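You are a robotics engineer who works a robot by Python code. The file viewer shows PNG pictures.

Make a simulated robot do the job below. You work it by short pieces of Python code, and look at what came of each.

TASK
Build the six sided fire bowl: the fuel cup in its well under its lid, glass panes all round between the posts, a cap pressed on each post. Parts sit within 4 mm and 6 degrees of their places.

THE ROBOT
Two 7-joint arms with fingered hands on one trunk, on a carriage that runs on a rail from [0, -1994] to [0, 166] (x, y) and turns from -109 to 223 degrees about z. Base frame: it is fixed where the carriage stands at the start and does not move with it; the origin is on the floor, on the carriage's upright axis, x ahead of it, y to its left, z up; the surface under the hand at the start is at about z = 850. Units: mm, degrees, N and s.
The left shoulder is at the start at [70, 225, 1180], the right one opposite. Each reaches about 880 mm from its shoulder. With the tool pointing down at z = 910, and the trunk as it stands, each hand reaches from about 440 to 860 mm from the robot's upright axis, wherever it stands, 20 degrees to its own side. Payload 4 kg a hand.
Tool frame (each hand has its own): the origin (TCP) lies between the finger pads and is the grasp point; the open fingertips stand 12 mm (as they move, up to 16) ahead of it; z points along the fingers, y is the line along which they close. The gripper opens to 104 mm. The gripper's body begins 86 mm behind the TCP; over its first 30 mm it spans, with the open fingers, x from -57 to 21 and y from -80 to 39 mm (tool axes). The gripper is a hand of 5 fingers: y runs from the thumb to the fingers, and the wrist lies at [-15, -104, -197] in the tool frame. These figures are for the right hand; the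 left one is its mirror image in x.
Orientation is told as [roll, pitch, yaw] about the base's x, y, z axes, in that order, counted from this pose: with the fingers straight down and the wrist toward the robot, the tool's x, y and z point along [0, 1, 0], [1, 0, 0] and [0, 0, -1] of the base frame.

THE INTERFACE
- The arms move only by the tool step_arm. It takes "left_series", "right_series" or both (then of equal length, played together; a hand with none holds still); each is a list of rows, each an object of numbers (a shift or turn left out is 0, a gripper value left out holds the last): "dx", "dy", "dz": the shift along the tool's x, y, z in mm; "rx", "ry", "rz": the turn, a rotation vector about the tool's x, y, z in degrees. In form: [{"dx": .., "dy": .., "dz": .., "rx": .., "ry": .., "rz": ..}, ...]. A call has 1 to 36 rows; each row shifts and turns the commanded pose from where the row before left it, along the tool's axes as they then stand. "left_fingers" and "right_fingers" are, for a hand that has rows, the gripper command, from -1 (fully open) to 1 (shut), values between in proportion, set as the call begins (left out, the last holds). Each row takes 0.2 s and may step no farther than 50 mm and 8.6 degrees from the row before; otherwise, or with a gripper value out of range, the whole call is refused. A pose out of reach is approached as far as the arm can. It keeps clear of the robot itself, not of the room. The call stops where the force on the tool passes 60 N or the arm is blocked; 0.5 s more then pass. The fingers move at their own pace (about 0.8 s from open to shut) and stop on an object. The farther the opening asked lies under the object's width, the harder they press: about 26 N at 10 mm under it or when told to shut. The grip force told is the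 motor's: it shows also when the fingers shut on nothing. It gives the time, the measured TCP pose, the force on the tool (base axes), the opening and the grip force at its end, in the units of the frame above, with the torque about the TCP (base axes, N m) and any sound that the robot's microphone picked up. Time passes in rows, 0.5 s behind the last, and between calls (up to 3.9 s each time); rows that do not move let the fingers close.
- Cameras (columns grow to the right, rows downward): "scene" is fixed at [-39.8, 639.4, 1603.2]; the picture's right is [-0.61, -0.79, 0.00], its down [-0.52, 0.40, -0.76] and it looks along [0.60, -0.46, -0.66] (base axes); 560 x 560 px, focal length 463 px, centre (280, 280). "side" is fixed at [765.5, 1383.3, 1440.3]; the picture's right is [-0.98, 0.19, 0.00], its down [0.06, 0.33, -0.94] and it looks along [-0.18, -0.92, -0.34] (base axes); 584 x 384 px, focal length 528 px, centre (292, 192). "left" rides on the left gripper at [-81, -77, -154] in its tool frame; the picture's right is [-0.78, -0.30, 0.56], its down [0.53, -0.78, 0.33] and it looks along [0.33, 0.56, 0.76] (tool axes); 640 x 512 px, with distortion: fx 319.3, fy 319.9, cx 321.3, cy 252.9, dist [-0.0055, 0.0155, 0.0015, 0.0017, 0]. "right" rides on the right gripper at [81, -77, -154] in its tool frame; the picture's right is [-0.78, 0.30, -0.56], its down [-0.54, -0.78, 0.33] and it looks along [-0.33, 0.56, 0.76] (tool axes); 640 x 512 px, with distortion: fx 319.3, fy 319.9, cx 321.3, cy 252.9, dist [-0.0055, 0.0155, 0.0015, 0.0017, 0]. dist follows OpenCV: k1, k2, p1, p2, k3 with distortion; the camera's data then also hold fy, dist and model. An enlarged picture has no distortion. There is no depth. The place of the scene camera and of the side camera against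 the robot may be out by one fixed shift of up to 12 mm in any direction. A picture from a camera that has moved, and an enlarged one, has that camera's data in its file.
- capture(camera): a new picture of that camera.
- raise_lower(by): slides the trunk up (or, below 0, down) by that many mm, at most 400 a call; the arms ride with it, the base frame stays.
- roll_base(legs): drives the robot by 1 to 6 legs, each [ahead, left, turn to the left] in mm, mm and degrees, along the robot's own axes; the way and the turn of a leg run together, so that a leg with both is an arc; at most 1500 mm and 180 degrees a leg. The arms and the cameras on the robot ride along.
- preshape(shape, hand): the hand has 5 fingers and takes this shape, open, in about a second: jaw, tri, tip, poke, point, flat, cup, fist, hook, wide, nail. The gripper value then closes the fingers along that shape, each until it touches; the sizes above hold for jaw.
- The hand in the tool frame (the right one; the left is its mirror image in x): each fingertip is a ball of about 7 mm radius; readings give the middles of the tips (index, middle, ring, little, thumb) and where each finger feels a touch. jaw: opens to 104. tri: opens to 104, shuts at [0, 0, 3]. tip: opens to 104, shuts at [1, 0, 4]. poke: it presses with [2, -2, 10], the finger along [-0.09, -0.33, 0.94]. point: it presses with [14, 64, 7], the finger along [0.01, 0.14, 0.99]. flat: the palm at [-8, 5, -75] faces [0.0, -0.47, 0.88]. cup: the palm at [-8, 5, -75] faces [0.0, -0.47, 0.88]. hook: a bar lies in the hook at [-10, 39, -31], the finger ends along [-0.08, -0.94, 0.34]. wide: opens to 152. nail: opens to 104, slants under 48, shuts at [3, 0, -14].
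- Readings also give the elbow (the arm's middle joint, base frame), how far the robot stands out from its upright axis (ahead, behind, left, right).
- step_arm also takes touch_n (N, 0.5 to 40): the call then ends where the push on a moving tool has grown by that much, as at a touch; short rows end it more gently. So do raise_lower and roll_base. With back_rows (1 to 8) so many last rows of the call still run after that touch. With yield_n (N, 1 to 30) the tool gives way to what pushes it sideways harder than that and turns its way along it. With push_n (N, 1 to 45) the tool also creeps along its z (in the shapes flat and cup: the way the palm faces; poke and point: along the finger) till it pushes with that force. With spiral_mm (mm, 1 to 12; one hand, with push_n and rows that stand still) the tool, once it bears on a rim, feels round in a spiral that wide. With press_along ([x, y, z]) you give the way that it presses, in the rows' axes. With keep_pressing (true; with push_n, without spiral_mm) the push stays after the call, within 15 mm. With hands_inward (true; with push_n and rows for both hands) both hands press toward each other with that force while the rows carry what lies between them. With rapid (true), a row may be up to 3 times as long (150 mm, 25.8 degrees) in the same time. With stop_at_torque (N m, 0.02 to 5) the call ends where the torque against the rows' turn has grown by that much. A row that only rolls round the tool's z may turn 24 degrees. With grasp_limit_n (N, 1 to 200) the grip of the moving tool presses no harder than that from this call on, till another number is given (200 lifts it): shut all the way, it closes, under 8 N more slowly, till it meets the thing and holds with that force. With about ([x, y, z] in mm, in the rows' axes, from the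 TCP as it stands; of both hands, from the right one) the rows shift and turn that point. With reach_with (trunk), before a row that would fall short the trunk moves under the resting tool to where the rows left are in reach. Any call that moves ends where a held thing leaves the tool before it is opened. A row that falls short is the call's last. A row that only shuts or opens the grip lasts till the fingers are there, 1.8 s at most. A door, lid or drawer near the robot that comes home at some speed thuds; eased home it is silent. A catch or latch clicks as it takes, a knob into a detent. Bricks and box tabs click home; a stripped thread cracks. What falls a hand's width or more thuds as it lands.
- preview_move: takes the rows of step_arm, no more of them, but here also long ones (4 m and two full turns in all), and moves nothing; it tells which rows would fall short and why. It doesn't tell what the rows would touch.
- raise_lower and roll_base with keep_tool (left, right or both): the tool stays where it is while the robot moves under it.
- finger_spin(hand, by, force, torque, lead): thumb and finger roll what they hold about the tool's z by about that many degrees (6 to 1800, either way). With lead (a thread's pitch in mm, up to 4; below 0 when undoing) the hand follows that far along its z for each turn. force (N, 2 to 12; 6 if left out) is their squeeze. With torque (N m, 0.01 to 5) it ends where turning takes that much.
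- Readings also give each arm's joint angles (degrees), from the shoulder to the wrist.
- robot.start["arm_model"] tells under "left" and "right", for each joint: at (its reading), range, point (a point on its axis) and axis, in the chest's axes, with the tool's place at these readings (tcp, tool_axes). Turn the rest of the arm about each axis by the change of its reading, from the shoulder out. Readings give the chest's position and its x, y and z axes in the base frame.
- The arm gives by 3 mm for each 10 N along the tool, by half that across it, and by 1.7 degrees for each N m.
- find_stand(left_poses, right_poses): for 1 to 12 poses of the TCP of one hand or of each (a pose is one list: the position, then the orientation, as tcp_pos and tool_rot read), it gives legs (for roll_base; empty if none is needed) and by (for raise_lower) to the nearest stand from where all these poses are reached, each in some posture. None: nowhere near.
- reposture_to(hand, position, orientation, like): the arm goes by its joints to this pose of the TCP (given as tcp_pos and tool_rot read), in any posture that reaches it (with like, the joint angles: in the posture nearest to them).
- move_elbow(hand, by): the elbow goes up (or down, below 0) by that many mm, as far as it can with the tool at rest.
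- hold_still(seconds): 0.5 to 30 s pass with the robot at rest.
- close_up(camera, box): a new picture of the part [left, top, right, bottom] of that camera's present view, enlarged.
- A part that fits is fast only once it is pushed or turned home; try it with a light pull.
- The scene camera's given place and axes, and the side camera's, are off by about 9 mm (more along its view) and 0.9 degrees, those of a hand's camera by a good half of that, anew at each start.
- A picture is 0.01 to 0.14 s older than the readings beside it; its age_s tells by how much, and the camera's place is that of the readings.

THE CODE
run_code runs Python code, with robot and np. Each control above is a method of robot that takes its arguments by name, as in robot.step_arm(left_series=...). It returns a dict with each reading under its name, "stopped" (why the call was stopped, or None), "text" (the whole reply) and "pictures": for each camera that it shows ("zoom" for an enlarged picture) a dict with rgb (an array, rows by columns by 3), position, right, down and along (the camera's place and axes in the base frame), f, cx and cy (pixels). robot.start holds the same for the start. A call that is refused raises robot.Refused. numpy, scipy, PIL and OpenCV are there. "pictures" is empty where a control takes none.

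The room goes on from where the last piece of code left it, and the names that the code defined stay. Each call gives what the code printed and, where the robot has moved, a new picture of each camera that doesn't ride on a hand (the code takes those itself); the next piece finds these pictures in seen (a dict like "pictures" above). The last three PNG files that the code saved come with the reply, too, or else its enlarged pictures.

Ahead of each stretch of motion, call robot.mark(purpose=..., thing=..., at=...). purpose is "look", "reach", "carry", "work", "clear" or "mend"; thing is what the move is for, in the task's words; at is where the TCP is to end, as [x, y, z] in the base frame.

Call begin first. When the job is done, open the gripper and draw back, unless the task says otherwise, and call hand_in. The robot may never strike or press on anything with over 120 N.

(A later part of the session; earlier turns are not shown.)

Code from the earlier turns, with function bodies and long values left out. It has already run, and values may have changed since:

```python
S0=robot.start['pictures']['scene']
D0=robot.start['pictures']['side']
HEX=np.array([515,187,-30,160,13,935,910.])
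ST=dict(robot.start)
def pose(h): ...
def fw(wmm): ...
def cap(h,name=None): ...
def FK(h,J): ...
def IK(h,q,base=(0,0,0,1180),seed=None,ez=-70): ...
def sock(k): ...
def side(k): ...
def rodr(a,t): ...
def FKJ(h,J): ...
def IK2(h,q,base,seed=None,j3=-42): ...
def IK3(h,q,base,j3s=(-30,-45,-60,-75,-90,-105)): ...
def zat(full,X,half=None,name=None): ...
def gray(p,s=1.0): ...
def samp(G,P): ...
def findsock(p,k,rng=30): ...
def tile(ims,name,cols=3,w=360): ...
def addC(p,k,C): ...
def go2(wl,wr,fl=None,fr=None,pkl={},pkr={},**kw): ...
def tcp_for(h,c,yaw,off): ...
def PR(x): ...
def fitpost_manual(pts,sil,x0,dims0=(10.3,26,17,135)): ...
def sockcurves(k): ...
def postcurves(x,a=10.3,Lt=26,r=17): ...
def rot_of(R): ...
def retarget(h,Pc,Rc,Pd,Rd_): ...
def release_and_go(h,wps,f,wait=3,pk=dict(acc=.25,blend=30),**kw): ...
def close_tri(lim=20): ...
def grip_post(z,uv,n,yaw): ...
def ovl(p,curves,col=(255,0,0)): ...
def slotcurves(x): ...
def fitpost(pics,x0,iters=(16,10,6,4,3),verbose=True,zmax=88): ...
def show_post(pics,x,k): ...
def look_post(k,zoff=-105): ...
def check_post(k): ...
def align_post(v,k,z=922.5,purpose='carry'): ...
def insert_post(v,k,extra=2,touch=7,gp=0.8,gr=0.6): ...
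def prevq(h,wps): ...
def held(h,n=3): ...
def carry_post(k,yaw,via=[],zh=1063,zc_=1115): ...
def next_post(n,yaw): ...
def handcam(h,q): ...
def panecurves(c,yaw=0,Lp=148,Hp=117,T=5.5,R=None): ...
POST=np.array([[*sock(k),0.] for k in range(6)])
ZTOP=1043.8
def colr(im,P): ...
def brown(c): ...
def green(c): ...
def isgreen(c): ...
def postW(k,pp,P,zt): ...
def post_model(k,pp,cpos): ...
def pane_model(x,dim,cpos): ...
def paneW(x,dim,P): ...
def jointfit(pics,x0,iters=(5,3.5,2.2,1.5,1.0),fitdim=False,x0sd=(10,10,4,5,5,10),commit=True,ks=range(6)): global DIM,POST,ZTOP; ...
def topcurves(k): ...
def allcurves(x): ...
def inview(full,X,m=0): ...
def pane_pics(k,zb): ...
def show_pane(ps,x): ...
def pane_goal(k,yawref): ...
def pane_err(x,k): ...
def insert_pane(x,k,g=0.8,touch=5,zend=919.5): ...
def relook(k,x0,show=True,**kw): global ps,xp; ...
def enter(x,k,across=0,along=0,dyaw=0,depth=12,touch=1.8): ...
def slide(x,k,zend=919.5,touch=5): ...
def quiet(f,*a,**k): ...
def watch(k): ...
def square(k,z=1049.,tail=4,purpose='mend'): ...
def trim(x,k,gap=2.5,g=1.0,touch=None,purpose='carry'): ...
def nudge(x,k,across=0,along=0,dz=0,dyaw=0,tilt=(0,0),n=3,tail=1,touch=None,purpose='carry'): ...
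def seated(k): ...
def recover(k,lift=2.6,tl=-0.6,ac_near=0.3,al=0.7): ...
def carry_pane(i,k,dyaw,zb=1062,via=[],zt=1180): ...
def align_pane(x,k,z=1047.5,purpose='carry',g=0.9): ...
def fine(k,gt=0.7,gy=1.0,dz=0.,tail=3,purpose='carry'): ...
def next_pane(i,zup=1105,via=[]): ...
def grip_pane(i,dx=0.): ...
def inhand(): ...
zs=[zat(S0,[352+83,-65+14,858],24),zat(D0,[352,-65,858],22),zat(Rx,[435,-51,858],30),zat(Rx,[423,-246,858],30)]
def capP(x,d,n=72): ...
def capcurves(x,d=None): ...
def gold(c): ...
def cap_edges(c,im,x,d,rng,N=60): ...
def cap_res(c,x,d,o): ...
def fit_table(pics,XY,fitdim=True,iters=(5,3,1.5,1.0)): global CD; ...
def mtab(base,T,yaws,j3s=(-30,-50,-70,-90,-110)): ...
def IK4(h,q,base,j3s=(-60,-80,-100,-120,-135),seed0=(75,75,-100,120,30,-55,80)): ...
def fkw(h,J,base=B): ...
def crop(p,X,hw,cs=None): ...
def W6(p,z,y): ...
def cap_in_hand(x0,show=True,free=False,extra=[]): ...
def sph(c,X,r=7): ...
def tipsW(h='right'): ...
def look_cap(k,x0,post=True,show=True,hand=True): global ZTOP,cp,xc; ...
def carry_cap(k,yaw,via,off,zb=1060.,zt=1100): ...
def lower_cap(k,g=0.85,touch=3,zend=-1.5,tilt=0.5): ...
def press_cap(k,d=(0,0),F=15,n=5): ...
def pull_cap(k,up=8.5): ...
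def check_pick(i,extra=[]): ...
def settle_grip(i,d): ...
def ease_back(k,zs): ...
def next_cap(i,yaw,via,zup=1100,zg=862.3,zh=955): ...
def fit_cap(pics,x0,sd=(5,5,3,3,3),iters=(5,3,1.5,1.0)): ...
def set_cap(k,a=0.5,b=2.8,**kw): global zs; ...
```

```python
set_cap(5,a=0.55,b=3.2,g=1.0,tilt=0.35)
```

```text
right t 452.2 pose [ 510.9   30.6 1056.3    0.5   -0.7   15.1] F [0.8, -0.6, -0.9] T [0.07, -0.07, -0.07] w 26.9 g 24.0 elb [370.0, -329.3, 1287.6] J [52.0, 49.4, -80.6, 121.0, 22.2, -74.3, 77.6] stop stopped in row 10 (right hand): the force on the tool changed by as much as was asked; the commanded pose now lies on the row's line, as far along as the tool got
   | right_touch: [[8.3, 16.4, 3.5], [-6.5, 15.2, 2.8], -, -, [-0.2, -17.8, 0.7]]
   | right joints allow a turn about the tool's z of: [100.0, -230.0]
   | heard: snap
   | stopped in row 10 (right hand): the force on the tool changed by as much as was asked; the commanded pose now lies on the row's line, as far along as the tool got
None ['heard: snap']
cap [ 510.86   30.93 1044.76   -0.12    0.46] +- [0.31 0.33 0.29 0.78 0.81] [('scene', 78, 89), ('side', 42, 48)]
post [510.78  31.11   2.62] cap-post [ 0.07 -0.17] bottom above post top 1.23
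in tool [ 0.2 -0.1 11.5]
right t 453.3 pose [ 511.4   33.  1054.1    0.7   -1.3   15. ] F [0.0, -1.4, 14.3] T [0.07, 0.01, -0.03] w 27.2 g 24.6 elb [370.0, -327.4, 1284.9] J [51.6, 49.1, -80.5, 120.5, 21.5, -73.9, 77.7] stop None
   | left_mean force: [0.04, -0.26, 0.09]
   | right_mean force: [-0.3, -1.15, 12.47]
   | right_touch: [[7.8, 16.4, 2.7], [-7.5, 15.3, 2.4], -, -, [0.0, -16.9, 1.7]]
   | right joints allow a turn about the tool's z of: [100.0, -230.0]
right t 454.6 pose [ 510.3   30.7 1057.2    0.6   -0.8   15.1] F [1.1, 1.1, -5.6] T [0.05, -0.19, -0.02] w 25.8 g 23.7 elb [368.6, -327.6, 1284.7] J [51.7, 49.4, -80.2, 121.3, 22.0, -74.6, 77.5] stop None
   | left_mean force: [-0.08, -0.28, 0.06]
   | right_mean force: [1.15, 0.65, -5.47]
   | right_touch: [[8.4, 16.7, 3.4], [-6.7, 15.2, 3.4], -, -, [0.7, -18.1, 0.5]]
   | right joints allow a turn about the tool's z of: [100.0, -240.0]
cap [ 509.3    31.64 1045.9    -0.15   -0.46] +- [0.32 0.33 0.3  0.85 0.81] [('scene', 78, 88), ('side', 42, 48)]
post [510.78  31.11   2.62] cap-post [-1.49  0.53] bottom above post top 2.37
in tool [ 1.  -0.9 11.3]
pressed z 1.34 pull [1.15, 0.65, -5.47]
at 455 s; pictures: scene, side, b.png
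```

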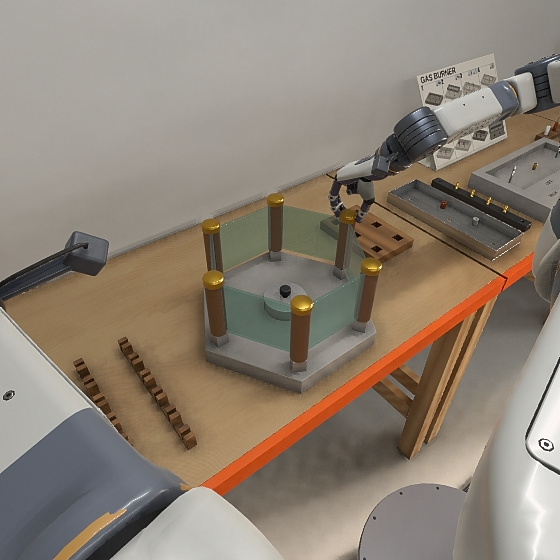

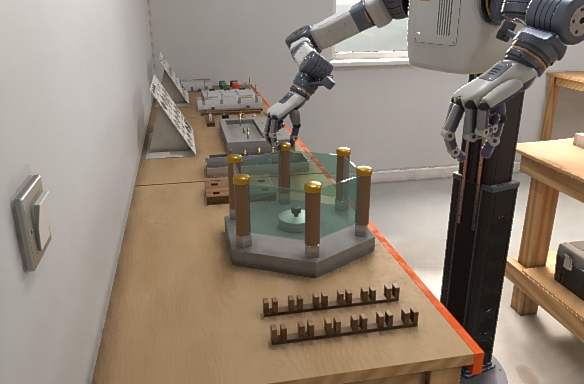

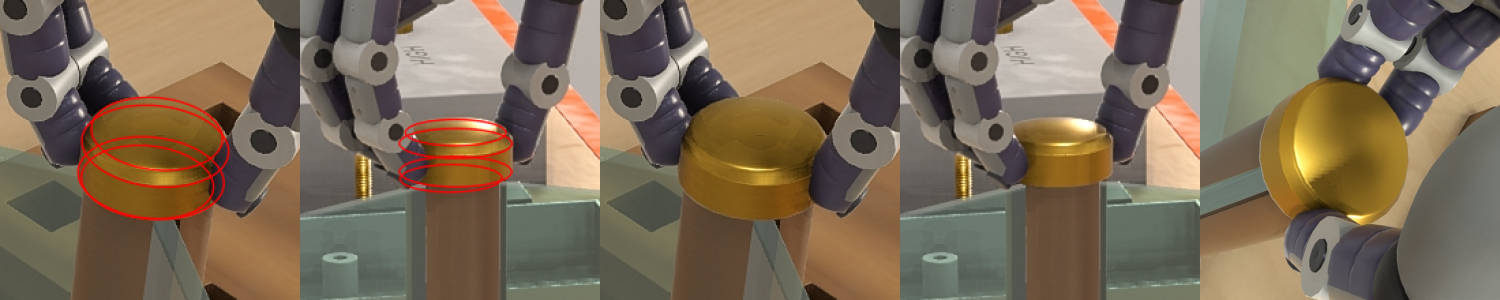

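```python
if ease_back(5,zs):
    q=pose('right'); wps=[[q[0],q[1],1115,0,0,q[5],22],[530,-170,1190,0,0,15,42]]
    if prevq('right',wps):
        robot.mark(purpose='clear',thing='cap',at=[530,-170,1190])
        release_and_go('right',wps,fw(70),wait=2)
pics=[zat(S0,[510,196,990],110),zat(D0,[510,196,980],100)]; tile([p['rgb'] for p in pics],'b.png',cols=2,w=640)
```

```text
right t 455.7 pose [ 512.2   31.3 1055.5    0.5   -0.9   15.1] F [1.3, -0.1, 0.4] T [0.05, -0.16, -0.01] w 26.2 g 24.4 elb [369.2, -327.0, 1284.2] J [51.5, 49.3, -80.2, 121.0, 21.8, -74.4, 77.5] stop None
   | left_mean force: [-0.14, -0.4, 0.02]
   | right_mean force: [1.07, 0.42, -0.3]
   | right_touch: [[7.9, 17.5, 2.9], [-6.5, 15.2, 2.7], -, -, [-0.6, -19.4, -0.6]]
   | right joints allow a turn about the tool's z of: [100.0, -230.0]
cap [ 510.12   31.73 1044.9     0.08   -0.36] +- [0.31 0.32 0.29 0.84 0.8 ] [('scene', 75, 88), ('side', 42, 48)]
post [510.78  31.11   2.62] cap-post [-0.66  0.63] bottom above post top 1.37
in tool [ 0.9 -2.1 10.6]
['every row is in reach']
right t 459.6 pose [ 527.5 -171.4 1188.7    0.1    0.    15.2] F [-0.2, -0.6, -0.4] T [0.01, 0.0, 0.02] w 69.7 g 0.0 elb [235.9, -463.7, 1425.2] J [59.3, 89.5, -68.4, 129.8, 56.1, -56.8, 50.6] stop None
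   | right joints allow a turn about the tool's z of: [120.0, -210.0]
at 460 s; pictures: scene, side, b.png
```

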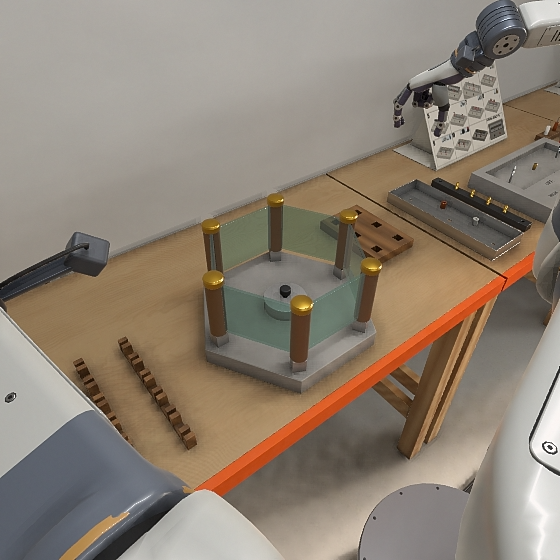

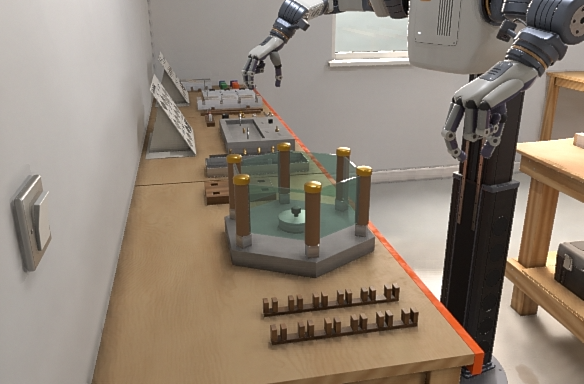

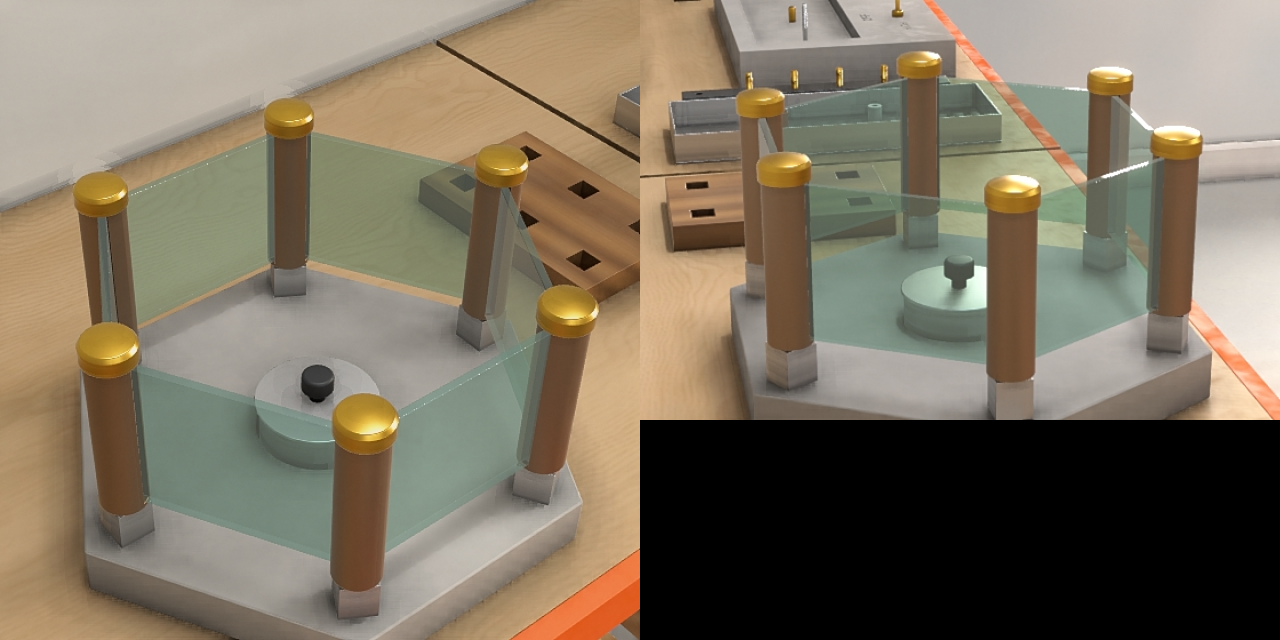

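```python
ims=[]
for k in range(6):
    X=np.r_[sock(k),1045]; pp=[zat(S0,X,47),zat(D0,X,49)]; v=quiet(fit_cap,pp,[*POST[k,:2],1044.7,0,0])
    print(k,'cap off socket axis',(v[:2]-sock(k)).round(1),'z',v[2].round(1),'tilt',v[3:].round(1))
    ims.append(crop(pp[1],X+[0,0,3],80))
for k in range(6):
    X=np.r_[sock(k),919]; ims.append(crop(zat(D0,X,49),X,80))
tile(ims,'a.png',cols=6,w=240)
Rx=cap('right'); cs=sum([panecurves([*side(k),924],HEX[2]+30+60*k,Lp=146.5) for k in range(6)],[])
s=zat(S0,[510,196,990],100); z=zat(Rx,[510,196,930],70); s2=zat(S0,[510,196,920],40)
tile([ovl(s,cs),Rx['rgb'],z['rgb'],s2['rgb']],'b.png',cols=2,w=600)
```

```text
0 cap off socket axis [0.  0.3] z 1044.8 tilt [0.2 0.3]
1 cap off socket axis [-0.1  0.1] z 1044.8 tilt [-0.2  0.1]
2 cap off socket axis [0.2 0.2] z 1044.7 tilt [-0.   0.2]
3 cap off socket axis [0.4 0.3] z 1045.0 tilt [-0.3  0.2]
4 cap off socket axis [0.3 0.3] z 1045.0 tilt [0.3 0.2]
5 cap off socket axis [0.5 0.1] z 1044.9 tilt [0.1 0.1]
at 460 s; pictures: a.png, b.png
```

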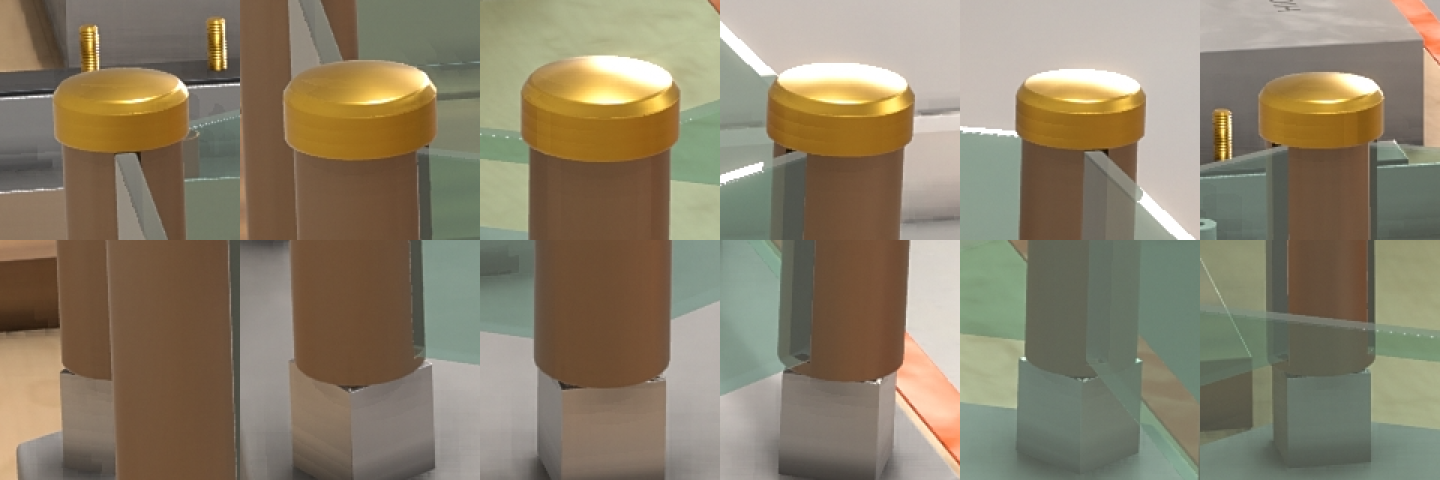

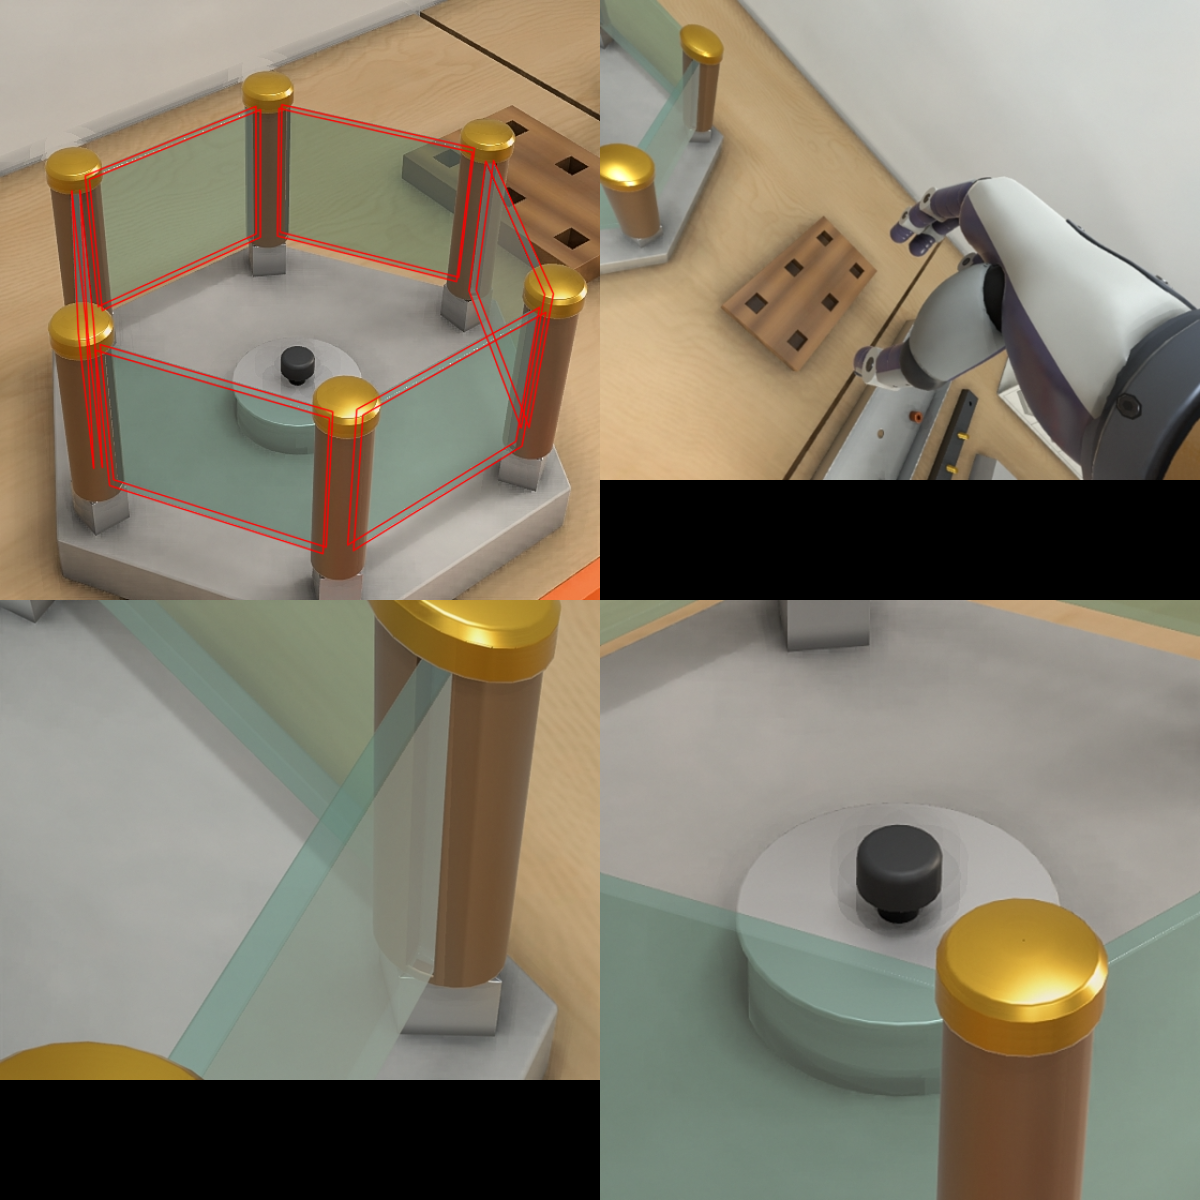

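Request:
hand_in()

```text
Handed in.
```

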